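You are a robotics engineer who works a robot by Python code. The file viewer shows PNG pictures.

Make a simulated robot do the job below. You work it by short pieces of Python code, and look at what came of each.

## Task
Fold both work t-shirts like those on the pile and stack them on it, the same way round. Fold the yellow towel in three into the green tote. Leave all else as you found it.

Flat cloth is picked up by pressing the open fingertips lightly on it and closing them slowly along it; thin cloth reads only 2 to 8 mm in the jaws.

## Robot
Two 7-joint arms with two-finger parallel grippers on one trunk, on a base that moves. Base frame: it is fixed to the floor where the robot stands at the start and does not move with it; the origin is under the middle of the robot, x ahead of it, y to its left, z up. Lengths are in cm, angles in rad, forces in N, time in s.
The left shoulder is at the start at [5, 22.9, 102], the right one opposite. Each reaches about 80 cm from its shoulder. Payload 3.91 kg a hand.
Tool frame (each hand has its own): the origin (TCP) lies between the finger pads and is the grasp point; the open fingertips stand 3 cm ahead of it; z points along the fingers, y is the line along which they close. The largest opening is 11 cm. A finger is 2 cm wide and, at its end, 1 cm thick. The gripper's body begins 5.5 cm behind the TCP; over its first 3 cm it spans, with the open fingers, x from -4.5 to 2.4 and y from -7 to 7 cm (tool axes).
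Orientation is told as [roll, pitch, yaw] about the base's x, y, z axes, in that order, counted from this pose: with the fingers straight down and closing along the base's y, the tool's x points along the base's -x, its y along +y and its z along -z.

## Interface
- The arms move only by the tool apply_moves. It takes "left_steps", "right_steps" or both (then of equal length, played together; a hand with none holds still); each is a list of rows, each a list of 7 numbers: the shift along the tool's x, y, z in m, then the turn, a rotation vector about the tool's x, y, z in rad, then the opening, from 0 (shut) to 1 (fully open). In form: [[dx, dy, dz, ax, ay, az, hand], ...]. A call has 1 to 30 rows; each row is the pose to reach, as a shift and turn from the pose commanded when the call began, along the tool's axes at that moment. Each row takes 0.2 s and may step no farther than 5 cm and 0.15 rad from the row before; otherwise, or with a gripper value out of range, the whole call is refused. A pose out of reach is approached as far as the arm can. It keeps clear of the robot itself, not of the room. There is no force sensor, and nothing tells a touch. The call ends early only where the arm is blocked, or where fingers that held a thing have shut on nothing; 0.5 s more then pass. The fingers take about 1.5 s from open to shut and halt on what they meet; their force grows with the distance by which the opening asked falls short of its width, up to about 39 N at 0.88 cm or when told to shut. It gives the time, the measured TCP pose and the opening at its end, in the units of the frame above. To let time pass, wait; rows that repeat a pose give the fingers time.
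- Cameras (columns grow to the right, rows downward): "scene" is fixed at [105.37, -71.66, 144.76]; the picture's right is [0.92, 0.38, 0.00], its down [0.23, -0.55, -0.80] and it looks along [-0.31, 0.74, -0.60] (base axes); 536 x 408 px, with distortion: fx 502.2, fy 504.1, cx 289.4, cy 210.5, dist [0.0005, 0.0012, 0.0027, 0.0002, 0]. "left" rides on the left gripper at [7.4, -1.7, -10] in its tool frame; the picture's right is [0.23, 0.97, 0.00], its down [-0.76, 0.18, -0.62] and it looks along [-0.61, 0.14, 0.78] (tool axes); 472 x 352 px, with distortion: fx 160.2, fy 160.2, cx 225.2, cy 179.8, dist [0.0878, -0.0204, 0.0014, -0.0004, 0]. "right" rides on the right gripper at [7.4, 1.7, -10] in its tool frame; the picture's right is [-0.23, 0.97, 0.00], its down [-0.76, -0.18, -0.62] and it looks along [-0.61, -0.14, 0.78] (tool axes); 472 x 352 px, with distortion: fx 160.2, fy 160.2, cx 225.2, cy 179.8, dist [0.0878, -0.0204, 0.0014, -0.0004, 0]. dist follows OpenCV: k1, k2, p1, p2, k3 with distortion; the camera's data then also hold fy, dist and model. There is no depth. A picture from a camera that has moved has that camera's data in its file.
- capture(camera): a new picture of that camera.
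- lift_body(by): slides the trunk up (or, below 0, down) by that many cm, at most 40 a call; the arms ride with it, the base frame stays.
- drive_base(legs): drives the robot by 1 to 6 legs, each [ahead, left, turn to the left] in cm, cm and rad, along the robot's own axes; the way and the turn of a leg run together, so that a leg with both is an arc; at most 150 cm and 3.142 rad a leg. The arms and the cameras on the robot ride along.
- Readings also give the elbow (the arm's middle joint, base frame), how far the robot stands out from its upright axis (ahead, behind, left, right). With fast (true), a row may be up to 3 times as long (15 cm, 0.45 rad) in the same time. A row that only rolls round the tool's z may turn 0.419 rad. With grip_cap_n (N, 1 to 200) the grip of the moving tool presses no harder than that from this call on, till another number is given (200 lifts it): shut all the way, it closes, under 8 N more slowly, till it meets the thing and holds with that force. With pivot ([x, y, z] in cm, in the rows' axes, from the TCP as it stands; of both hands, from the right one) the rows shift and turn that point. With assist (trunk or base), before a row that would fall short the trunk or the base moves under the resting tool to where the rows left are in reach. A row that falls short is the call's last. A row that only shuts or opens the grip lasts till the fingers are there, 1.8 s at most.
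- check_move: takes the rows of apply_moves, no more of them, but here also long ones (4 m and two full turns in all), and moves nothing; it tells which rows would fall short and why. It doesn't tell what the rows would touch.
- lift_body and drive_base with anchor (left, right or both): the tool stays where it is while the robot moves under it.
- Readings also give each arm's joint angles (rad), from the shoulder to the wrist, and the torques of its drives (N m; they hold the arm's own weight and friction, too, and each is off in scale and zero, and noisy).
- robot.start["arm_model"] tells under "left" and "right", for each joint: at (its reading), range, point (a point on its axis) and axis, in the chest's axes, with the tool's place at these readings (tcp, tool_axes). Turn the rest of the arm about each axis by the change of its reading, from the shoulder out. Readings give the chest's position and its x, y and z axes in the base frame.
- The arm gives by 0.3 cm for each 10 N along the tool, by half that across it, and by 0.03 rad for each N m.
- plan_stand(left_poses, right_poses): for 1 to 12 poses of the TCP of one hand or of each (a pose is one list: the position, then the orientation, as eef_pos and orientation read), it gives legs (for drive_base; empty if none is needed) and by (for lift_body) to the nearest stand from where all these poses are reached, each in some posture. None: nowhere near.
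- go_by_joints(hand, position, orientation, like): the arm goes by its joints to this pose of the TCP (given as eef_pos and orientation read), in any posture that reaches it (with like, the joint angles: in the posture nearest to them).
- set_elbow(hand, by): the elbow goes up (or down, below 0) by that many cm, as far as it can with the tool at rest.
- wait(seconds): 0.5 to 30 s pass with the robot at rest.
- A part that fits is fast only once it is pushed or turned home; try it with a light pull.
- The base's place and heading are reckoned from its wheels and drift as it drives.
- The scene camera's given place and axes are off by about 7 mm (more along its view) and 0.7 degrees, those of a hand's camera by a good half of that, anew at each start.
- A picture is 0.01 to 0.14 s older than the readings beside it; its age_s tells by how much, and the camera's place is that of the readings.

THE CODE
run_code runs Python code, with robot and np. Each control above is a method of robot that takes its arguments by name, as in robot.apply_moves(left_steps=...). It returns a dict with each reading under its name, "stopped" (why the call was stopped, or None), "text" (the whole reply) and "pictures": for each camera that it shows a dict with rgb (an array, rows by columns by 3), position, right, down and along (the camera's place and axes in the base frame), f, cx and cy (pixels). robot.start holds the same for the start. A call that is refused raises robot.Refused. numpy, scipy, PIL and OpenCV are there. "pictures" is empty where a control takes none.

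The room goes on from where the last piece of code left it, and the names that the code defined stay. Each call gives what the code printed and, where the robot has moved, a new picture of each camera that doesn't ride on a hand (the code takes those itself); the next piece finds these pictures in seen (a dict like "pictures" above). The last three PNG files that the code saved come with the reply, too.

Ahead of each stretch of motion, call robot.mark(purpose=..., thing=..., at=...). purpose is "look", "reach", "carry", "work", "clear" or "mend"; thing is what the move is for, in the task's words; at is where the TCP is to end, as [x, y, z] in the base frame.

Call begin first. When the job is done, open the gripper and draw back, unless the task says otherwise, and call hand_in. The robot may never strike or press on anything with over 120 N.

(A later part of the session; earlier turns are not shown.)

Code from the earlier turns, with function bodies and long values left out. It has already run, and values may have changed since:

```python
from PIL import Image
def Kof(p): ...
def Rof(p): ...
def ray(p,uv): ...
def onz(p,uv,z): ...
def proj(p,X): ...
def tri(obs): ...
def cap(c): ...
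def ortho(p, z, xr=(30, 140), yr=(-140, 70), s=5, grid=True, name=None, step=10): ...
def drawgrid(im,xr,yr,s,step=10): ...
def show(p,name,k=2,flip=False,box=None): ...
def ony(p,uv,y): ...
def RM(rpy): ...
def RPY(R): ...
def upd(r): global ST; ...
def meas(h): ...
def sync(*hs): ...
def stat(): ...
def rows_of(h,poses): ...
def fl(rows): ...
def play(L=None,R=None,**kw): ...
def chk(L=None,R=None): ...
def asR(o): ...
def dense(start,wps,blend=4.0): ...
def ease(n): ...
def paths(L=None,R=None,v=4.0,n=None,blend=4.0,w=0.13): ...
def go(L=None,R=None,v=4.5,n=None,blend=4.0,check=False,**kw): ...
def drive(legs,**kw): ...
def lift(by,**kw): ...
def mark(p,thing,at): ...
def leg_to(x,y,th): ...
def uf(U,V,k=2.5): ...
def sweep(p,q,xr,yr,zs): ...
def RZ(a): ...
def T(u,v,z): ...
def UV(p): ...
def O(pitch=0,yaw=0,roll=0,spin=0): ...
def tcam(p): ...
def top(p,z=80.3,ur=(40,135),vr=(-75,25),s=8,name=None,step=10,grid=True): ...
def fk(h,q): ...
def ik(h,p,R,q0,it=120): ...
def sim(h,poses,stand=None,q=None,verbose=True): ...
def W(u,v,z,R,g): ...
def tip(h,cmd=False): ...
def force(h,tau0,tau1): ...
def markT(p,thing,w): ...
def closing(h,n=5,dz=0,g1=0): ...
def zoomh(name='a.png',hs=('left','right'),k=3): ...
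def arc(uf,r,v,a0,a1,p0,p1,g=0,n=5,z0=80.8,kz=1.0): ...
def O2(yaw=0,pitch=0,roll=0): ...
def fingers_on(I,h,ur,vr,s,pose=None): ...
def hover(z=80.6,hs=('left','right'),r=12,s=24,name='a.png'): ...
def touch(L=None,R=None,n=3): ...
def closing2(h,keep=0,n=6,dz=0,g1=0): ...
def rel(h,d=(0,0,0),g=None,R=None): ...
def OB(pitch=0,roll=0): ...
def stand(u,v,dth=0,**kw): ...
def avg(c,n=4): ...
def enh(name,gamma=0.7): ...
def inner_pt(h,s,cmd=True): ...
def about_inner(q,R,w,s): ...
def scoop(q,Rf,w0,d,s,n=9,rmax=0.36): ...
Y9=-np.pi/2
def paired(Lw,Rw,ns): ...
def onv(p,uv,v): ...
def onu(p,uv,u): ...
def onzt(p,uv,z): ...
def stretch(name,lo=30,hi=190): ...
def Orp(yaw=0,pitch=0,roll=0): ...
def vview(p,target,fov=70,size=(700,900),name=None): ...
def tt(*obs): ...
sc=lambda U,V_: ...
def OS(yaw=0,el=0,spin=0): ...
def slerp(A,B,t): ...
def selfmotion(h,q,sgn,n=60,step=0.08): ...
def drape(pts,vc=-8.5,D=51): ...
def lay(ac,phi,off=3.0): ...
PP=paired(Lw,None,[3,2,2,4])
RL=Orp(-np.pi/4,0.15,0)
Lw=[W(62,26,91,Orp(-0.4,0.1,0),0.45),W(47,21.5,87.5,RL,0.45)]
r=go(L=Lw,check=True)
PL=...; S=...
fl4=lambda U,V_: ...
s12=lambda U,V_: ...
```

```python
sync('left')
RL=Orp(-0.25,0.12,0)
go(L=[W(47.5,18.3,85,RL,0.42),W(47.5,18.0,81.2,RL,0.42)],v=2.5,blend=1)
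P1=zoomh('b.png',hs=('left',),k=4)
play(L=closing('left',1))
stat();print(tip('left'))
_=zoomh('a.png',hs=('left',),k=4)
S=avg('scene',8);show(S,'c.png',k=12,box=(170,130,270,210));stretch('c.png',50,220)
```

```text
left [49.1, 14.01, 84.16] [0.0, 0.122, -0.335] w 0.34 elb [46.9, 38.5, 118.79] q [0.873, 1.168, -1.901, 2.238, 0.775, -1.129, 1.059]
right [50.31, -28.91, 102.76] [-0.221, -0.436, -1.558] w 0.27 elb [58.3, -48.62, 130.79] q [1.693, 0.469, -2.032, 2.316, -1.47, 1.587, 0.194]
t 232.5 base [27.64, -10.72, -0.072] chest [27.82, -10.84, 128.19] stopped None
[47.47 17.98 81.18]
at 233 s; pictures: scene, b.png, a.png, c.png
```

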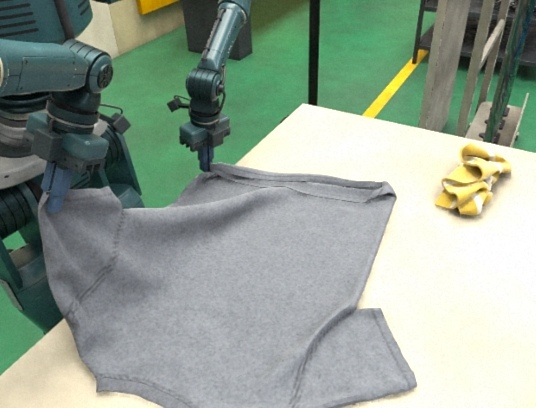

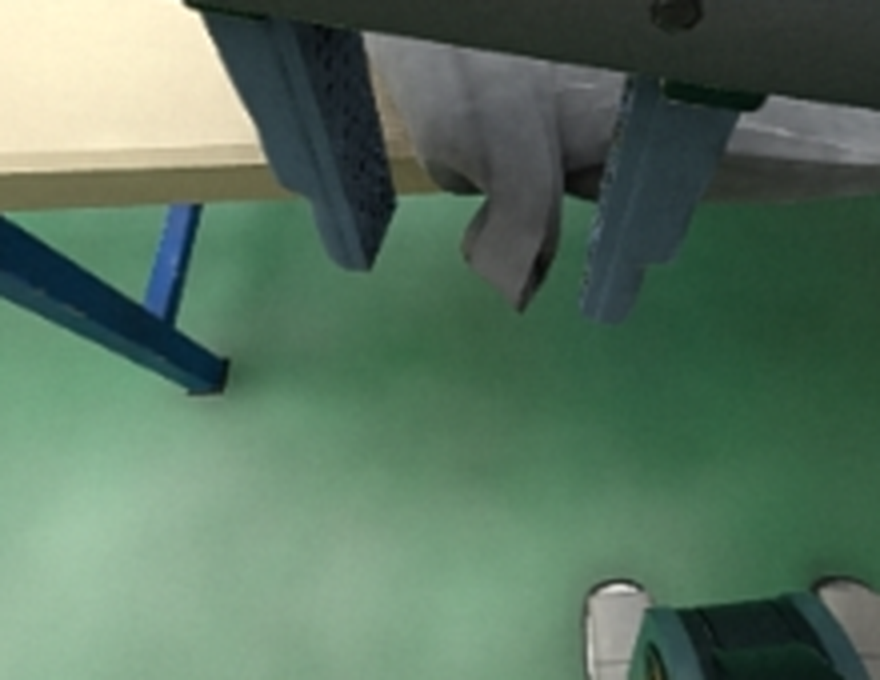

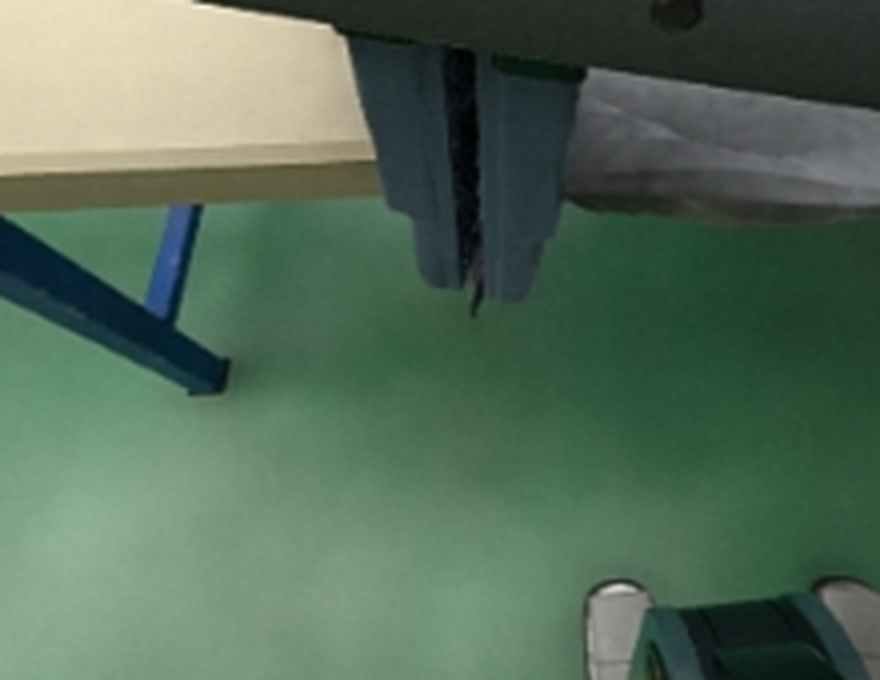

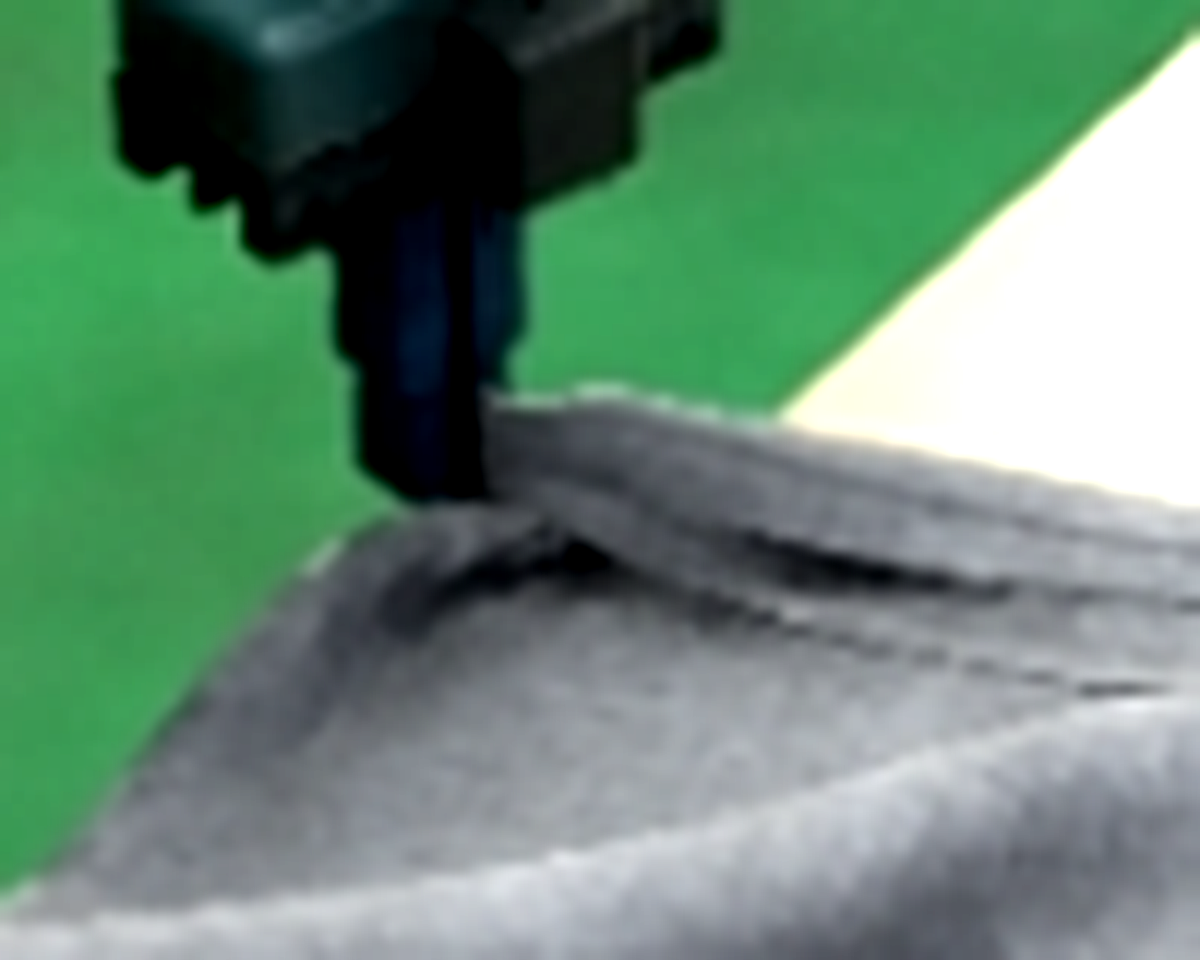

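```python
sync('left')
Lw=[W(50.5,23.5,88,Orp(0,0.05,-0.6),0),W(68,21,110,Orp(0.3,0,-1.1),0),W(88,18.5,132,Orp(0.8,0.1,-1.35),0),W(102,17,149,Orp(1.3,0.2,-1.5),0)]
Rw=[W(53,-26,100.5,O2(Y9,-0.45,-0.15),0),W(68,-28.6,121.5,O2(Y9,-0.45,0.5),0),W(88,-31.2,143,O2(Y9,-0.4,1.1),0),W(102,-33,158.5,O2(Y9,-0.35,1.55),0)]
PP=paired(Lw,Rw,[5,7,8,7])
r=chk(**PP);print([round(float(np.linalg.norm((a[0]+3*a[1][:,2])-(b[0]+3*b[1][:,2]))),1) for a,b in zip(PP['L'],PP['R'])])
if 'every row' in r['text']:
    markT('mend','grey work t-shirt',Rw[-1])
    play(**PP)
    stat();print(tip('left'),tip('right'))
    S=avg('scene');show(S,'b.png',k=3,box=(286,0,536,408));stretch('b.png',30,200)
    PL,PR=avg('left'),avg('right');show(PL,'a.png',k=2.5,box=(0,0,472,230));show(PR,'c.png',k=2.5,box=(0,0,472,230))
```

```text
every row is in reach
[48.7, 49.2, 49.8, 50.4, 51.1, 51.0, 50.9, 50.9, 50.9, 50.9, 50.9, 50.9, 50.9, 50.8, 50.8, 50.8, 50.8, 50.8, 50.9, 50.9, 50.9, 50.9, 50.8, 50.8, 50.9, 50.9, 50.9]
left [100.5, 10.5, 149.28] [-1.501, 0.012, 1.021] w 0.32 elb [58.2, 29.0, 138.4] q [1.998, 0.73, -1.567, 1.016, 2.032, -0.506, 1.278]
right [96.43, -39.92, 158.49] [1.543, -0.01, -2.0] w 0.27 elb [53.91, -43.19, 147.2] q [2.271, 0.302, -1.885, 0.857, -2.271, 0.97, -0.482]
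t 239.2 base [27.64, -10.72, -0.072] chest [27.82, -10.84, 128.25] stopped None
[102.01  17.14 149.07] [102.13 -33.11 158.41]
at 240 s; pictures: scene, b.png, a.png, c.png
```

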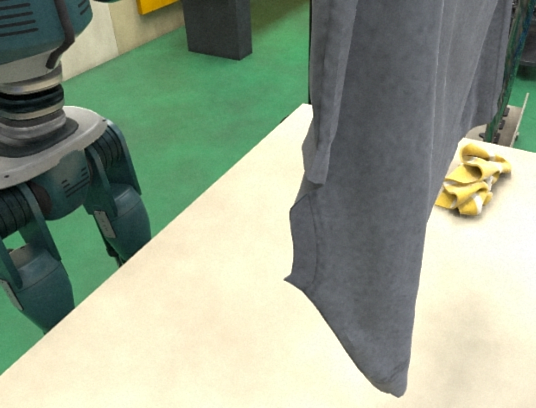

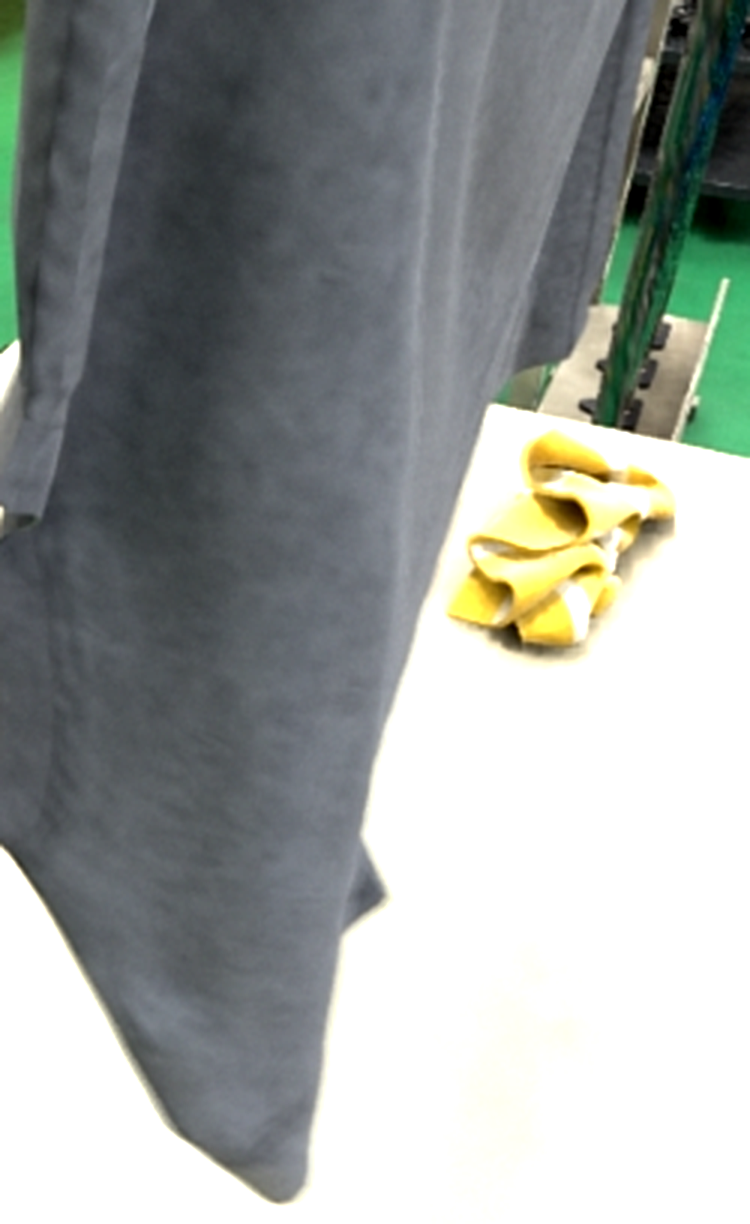

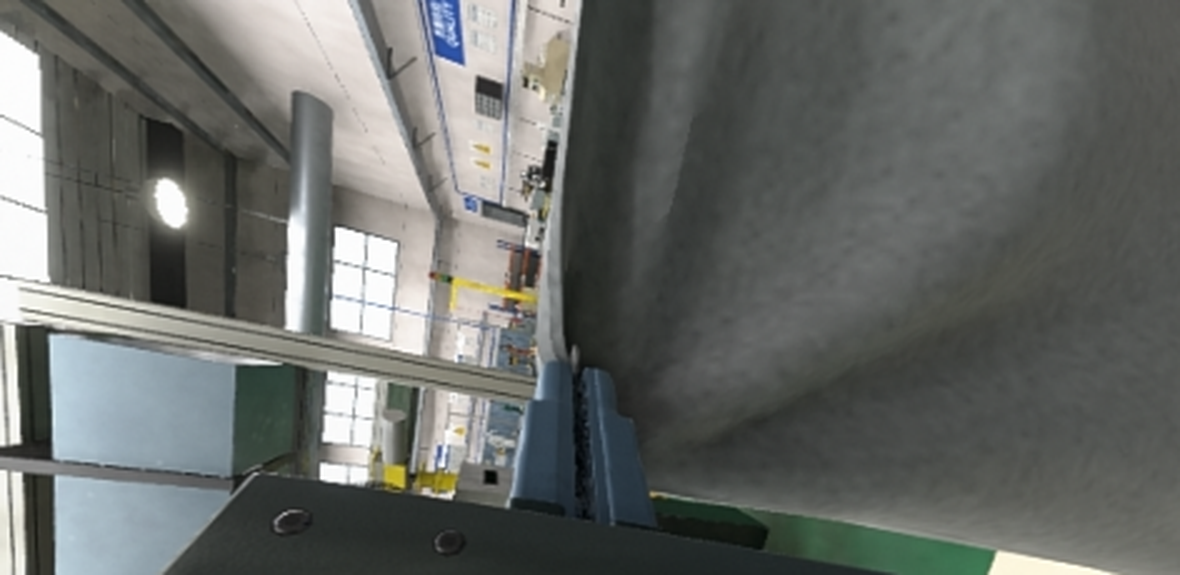

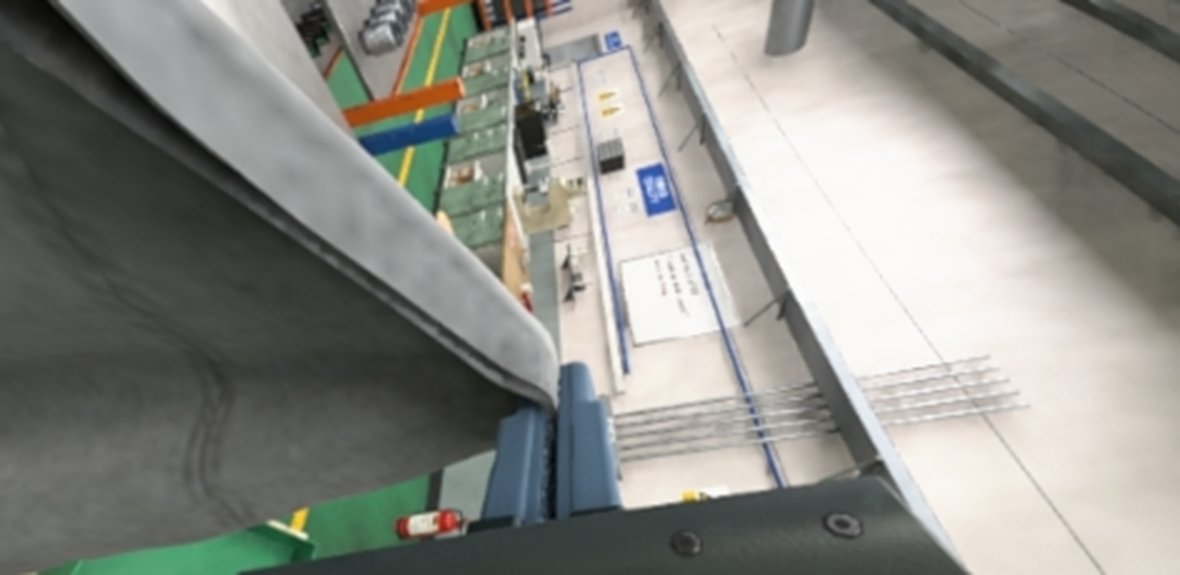

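```python
sync()
U0,V0=32.5,-25.8
A4,B4=lay(59,3);A5,B5=lay(46,0);print(np.round([A4,B4,A5,B5],1),onv(S,(398,395),-25),onv(S,(398,395),-28))
Rw=[W(104.5,-33,153,O2(Y9,-0.3,1.55),0),W(103.8,-33,148,O2(Y9,-0.3,1.5),0),W(98,-32.2,145.5,O2(Y9,-0.3,1.4),0),W(*A4,O2(Y9-0.05,-0.4,1.15),0),W(*A5,O2(Y9,-0.45,0.85),0)]
Lw=[W(108,17.3,146.5,Orp(1.3,0.2,-1.55),0),W(107.5,17.3,141.8,Orp(1.25,0.2,-1.5),0),W(102,18.1,138.5,Orp(1.2,0.2,-1.45),0),W(*B4,Orp(1.0,0.2,-1.35),0),W(*B5,Orp(0.6,0.1,-1.2),0)]
PP=paired(Lw,Rw,[3,3,3,5,7])
r=chk(**PP)
if 'every row' in r['text']:
    markT('mend','grey work t-shirt',Rw[-1])
    play(**PP)
    stat();print(tip('left'),tip('right'))
    S=avg('scene');top(S,80.6,(55,120),(-45,50),10,'b.png',step=5)
```

```text
[[ 88.3 -28.7 138.2]
 [ 91.   21.2 129.3]
 [ 75.5 -25.8 125.3]
 [ 75.5  23.7 113.8]] [106.3 -25.   89.7] [106.7 -28.   94.1]
every row is in reach
left [76.01, 20.05, 114.82] [-1.21, 0.035, 0.433] w 0.32 elb [39.82, 42.19, 127.31] q [1.129, 1.538, -1.325, 1.728, 2.784, -0.862, 0.093]
right [71.41, -30.16, 126.97] [0.913, -0.292, -2.007] w 0.27 elb [51.78, -48.91, 145.79] q [2.276, 0.499, -1.929, 2.145, -1.864, 1.745, 0.148]
t 246.9 base [27.64, -10.72, -0.072] chest [27.84, -10.86, 128.11] stopped None
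[ 75.51  23.6  113.76] [ 75.63 -25.68 125.21]
at 247 s; pictures: scene, b.png
```

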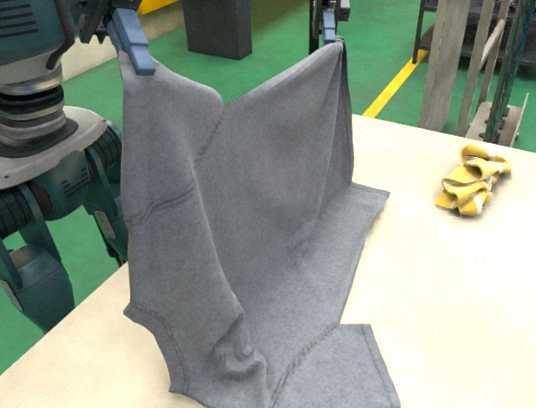

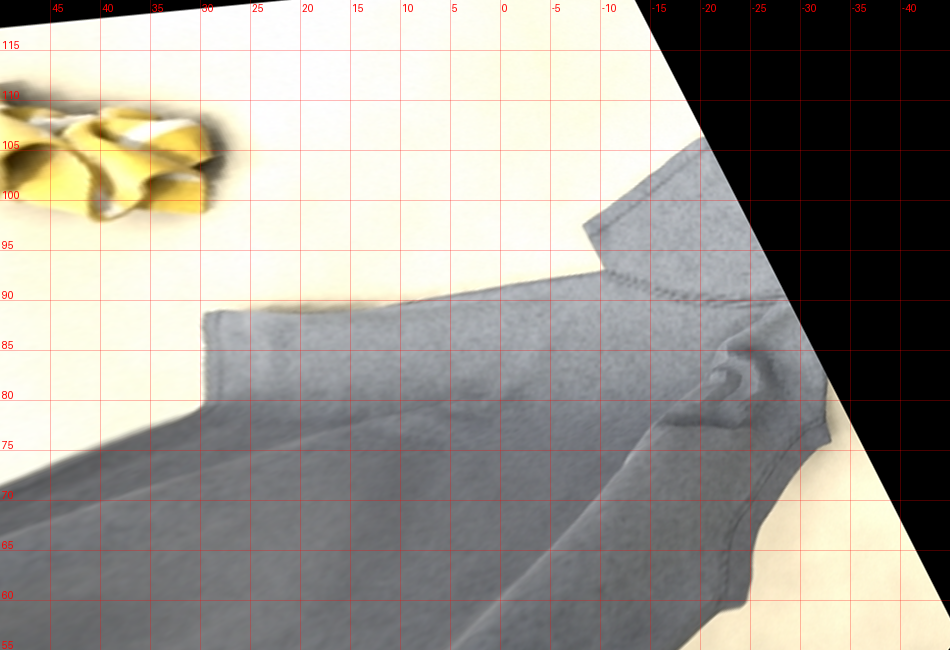

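```python
import inspect
stat()
```

```text
left [76.01, 20.05, 114.82] [-1.21, 0.035, 0.433] w 0.32 elb [39.82, 42.19, 127.31] q [1.129, 1.538, -1.325, 1.728, 2.784, -0.862, 0.093]
right [71.41, -30.16, 126.97] [0.913, -0.292, -2.007] w 0.27 elb [51.78, -48.91, 145.79] q [2.276, 0.499, -1.929, 2.145, -1.864, 1.745, 0.148]
t 246.9 base [27.64, -10.72, -0.072] chest [27.84, -10.86, 128.11] stopped None
at 247 s; pictures: none, as the robot has not moved
```

```python
ps=avg('scene',3)
Image.fromarray(ps['rgb']).resize((1072,816),Image.LANCZOS).save('a.png')
top(ps,80.4,(40,135),(-60,50),8,'b.png')
pl=cap('left');pr=cap('right')
Image.fromarray(np.hstack([pl['rgb'][::-1,::-1],pr['rgb'][::-1,::-1]])).resize((1888,704),Image.LANCZOS).save('c.png')
for ac in (46,35,22,15): print(ac,np.round(lay(ac,0),1))
```

```text
46 [[ 75.5 -25.8 125.3]
 [ 75.5  23.7 113.8]]
35 [[ 64.5 -25.8 114.3]
 [ 64.5  23.7 102.8]]
22 [[ 51.5 -25.8 101.3]
 [ 51.5  23.7  89.8]]
15 [[ 44.5 -25.8  94.3]
 [ 44.5  23.7  82.8]]
at 249 s; pictures: a.png, b.png, c.png
```

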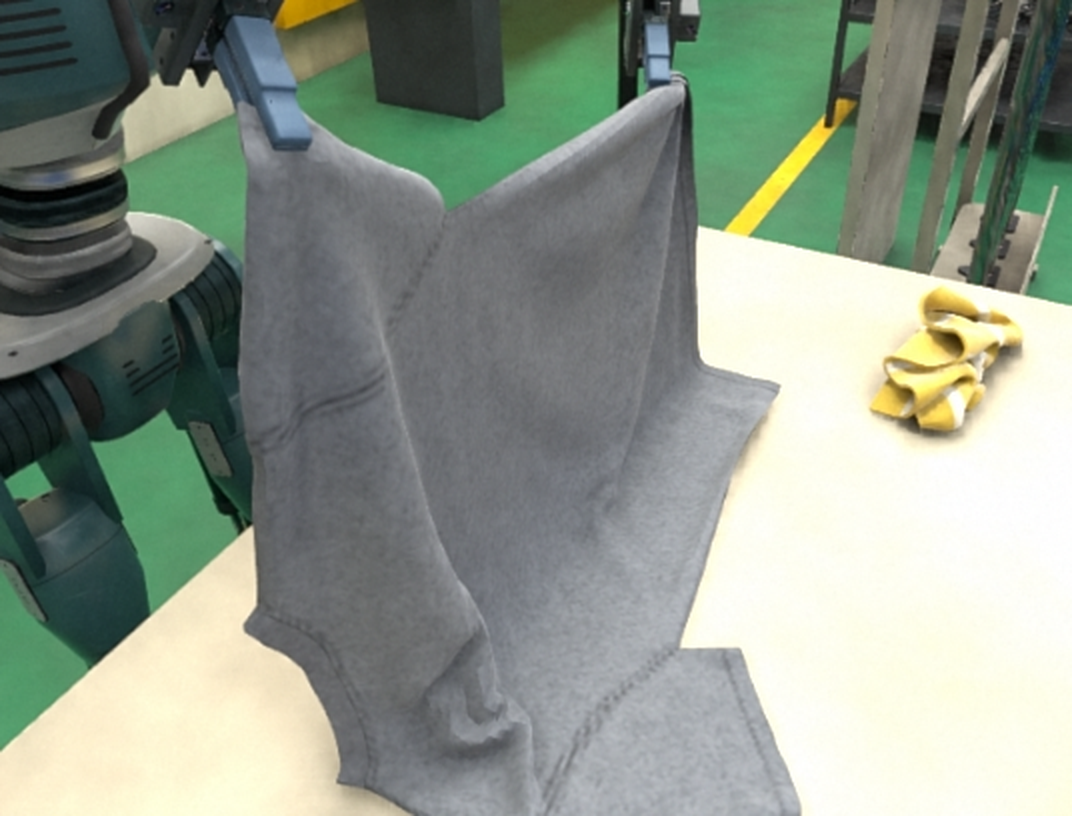

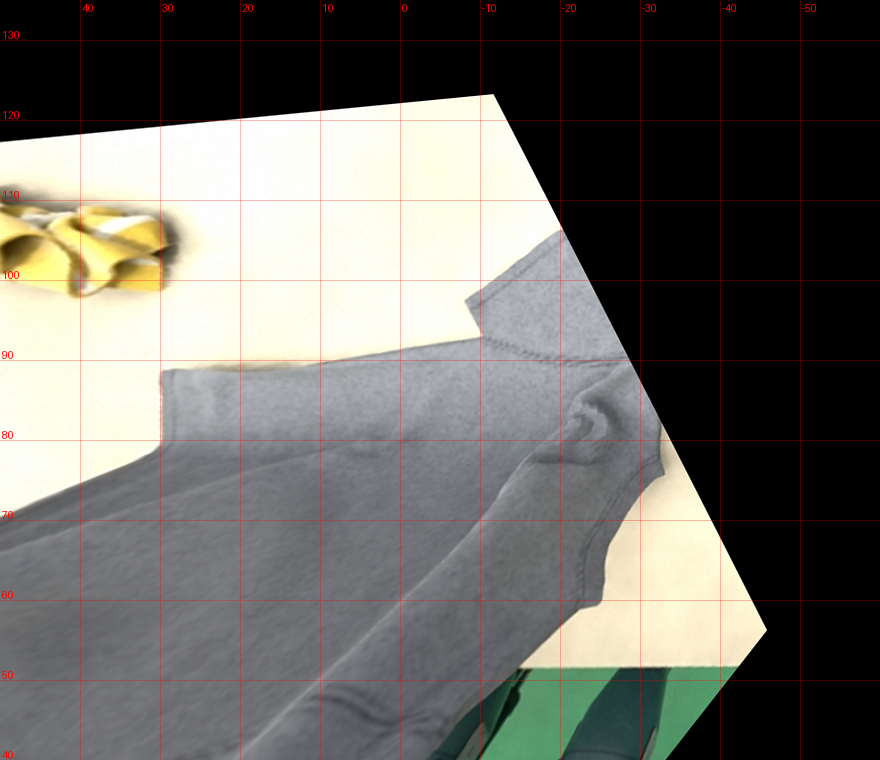

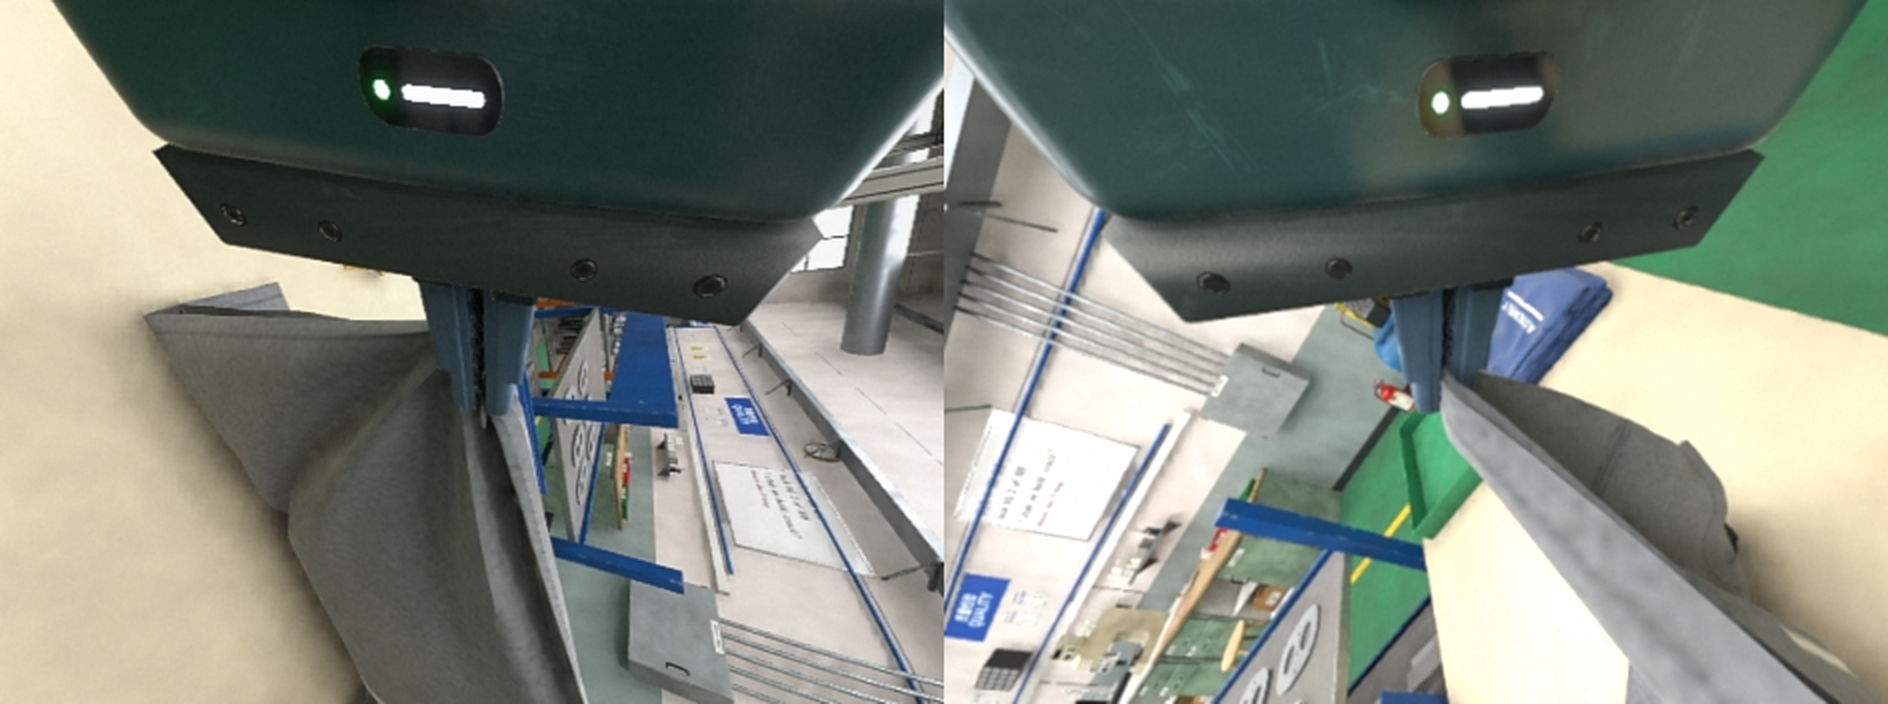

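```python
A1,B1=lay(35,0);A2,B2=lay(24,0)
Rw=[W(*A1,O2(Y9,-0.45,0.35),0),W(*A2,O2(Y9,-0.45,-0.1),0)]
Lw=[W(*B1,Orp(0.6,0.1,-0.75),0),W(*B2,Orp(0.6,0.1,-0.25),0)]
PP=paired(Lw,Rw,[6,6]);chk(**PP)
sim('right',Rw);sim('left',Lw)
```

```text
every row is in reach
r [ 63.6 -24.5 116.8] err 0.0 [ 2.11  0.51 -1.9   2.29 -1.51  1.73  0.18] elb [ 58.  -44.9 142. ]
r [ 53.8 -24.5 106. ] err 0.0 [ 1.82  0.45 -2.01  2.35 -1.42  1.59  0.23] elb [ 61.7 -43.3 134.5]
l [ 63.6  25.5 105. ] err 0.0 [ 1.    1.73 -1.39  2.07  2.23 -0.75  0.47] elb [ 31.2  45.2 130.1]
l [53.3 24.5 94.7] err 0.0 [ 0.75  1.68 -1.44  2.31  1.34 -0.81  1.21] elb [ 32.7  45.3 129.4]
at 249 s; pictures: scene
```

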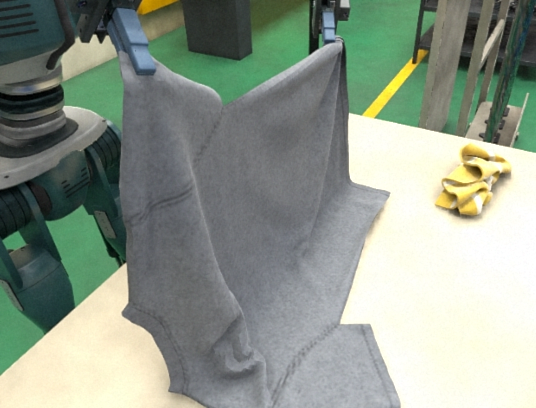

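```python
markT('work','grey t-shirt: lay it flat',Rw[-1])
play(**PP);stat()
def look(ur=(40,120),vr=(-50,45),s=9):
    global ps,pl,pr
    ps=avg('scene',3)
    Image.fromarray(ps['rgb']).resize((1072,816),Image.LANCZOS).save('a.png')
    top(ps,80.4,ur,vr,s,'b.png')
    pl=cap('left');pr=cap('right')
    Image.fromarray(np.hstack([pl['rgb'][::-1,::-1],pr['rgb'][::-1,::-1]])).resize((1888,704),Image.LANCZOS).save('c.png')
look()
```

```text
left [55.1, 19.97, 94.65] [-0.255, 0.094, 0.498] w 0.3 elb [36.19, 42.59, 129.18] q [0.796, 1.677, -1.485, 2.311, 1.325, -0.81, 1.227]
right [51.88, -28.48, 105.82] [-0.1, -0.448, -1.607] w 0.27 elb [58.21, -47.8, 134.49] q [1.824, 0.44, -2.014, 2.346, -1.429, 1.585, 0.241]
t 252.0 base [27.64, -10.72, -0.072] chest [27.83, -10.83, 128.16] stopped None
at 253 s; pictures: scene, a.png, b.png, c.png
```

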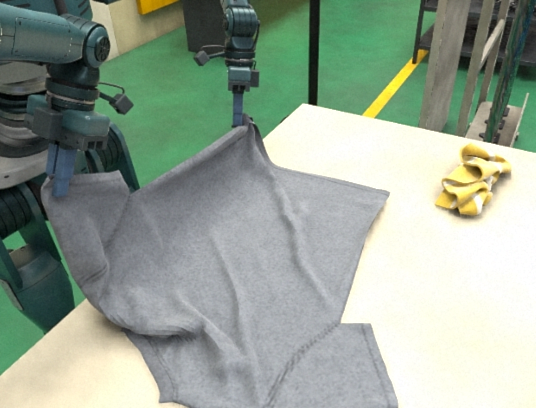

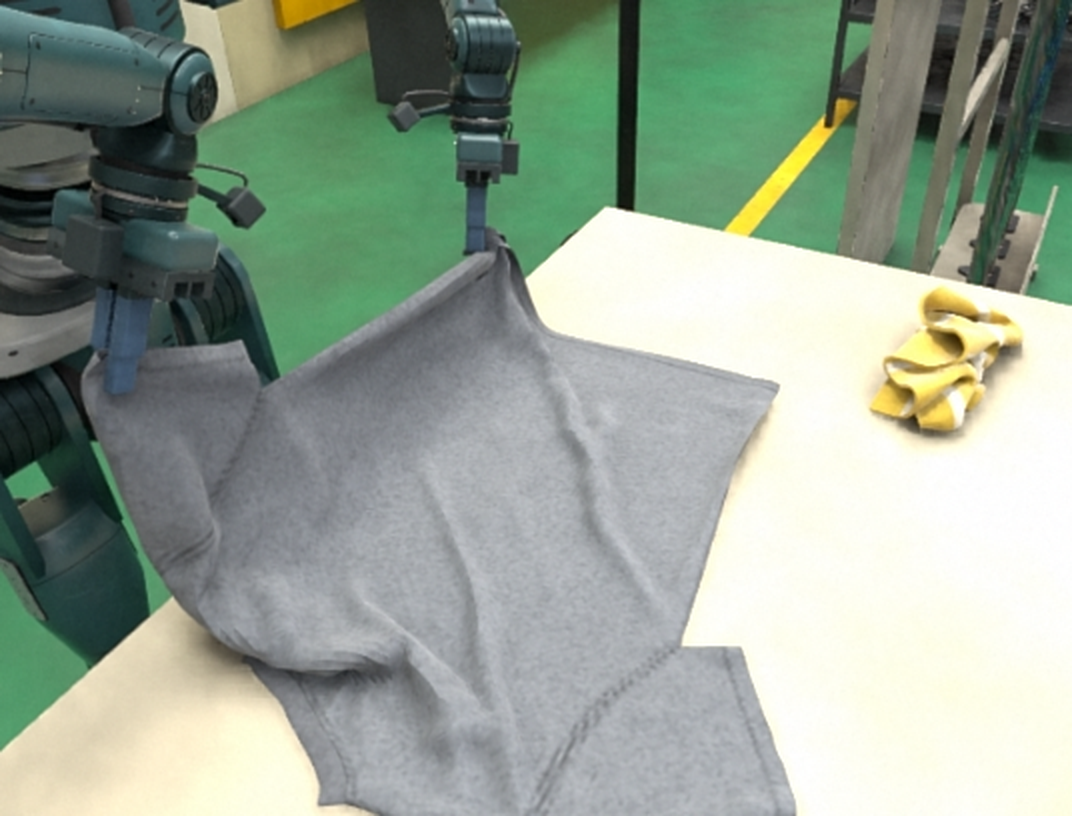

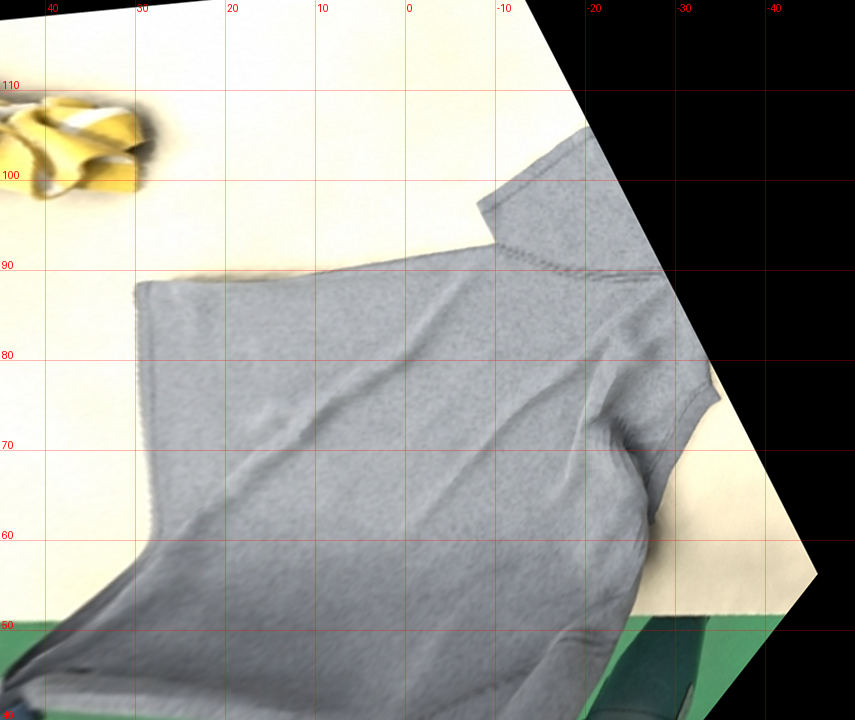

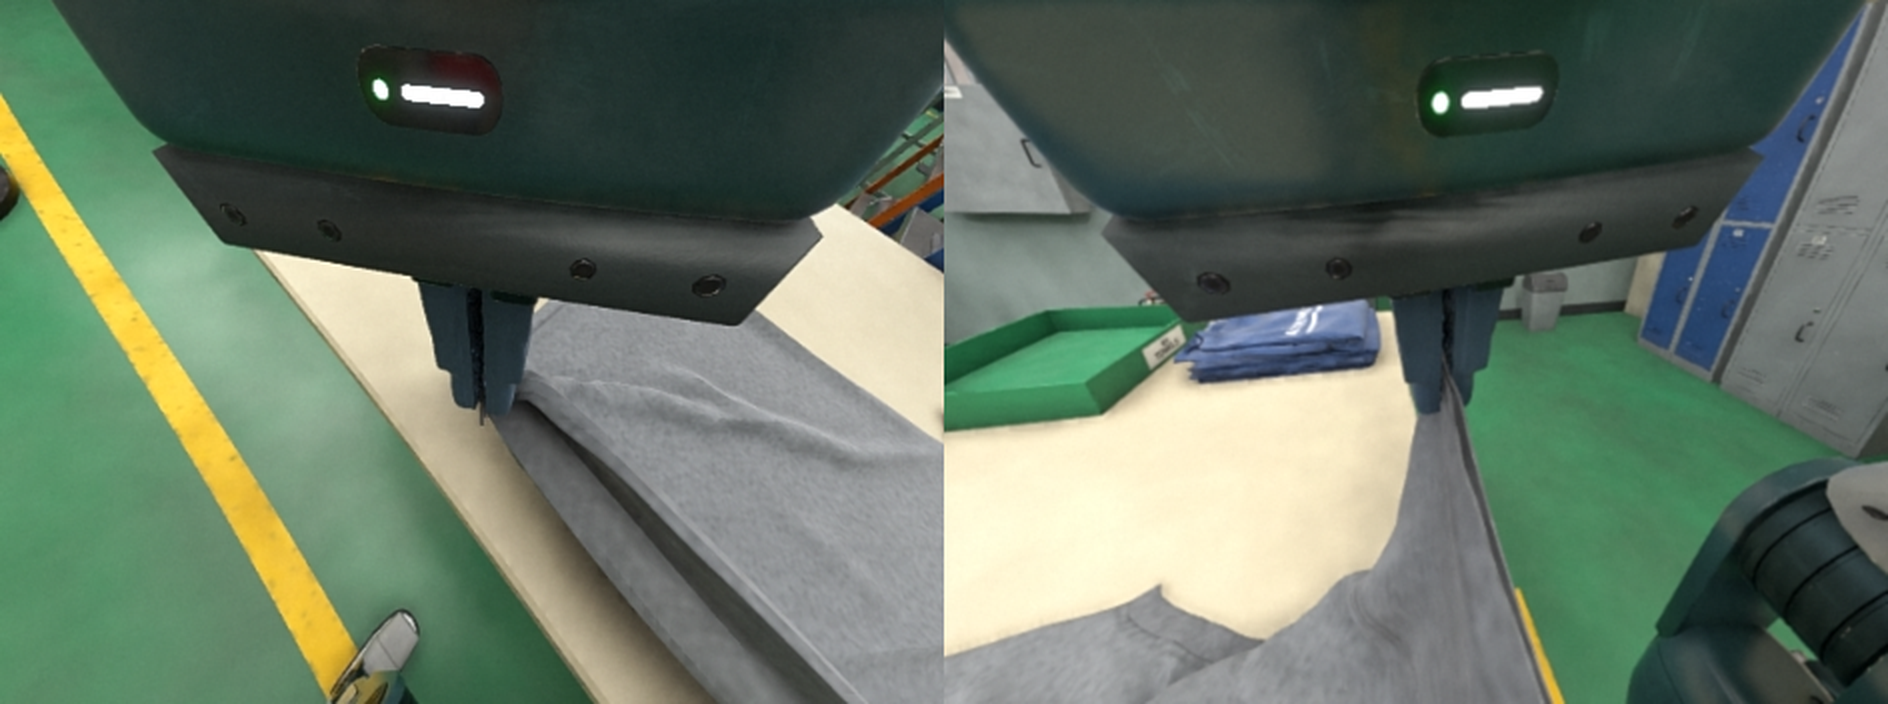

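```python
ps=avg('scene',6)
a=Image.fromarray(ps['rgb']).crop((190,80,310,200)).resize((840,840),Image.LANCZOS)
b=Image.fromarray(ps['rgb']).crop((20,150,230,360)).resize((840,840),Image.LANCZOS)
Image.fromarray(np.hstack([np.array(b),np.array(a)])).save('a.png')
pl=avg('left',4);pr=avg('right',4)
Image.fromarray(np.hstack([np.array(Image.fromarray(p['rgb']).crop((60,0,360,220)).resize((900,660),Image.LANCZOS).rotate(180)) for p in(pl,pr)])).save('b.png')
top(pr,80.5,(40,110),(-70,0),12,'c.png',step=5)
print(tip('left'),tip('right'))
```

```text
[53.51 23.53 91.76] [ 53.75 -25.55 103.13]
at 253 s; pictures: a.png, b.png, c.png
```

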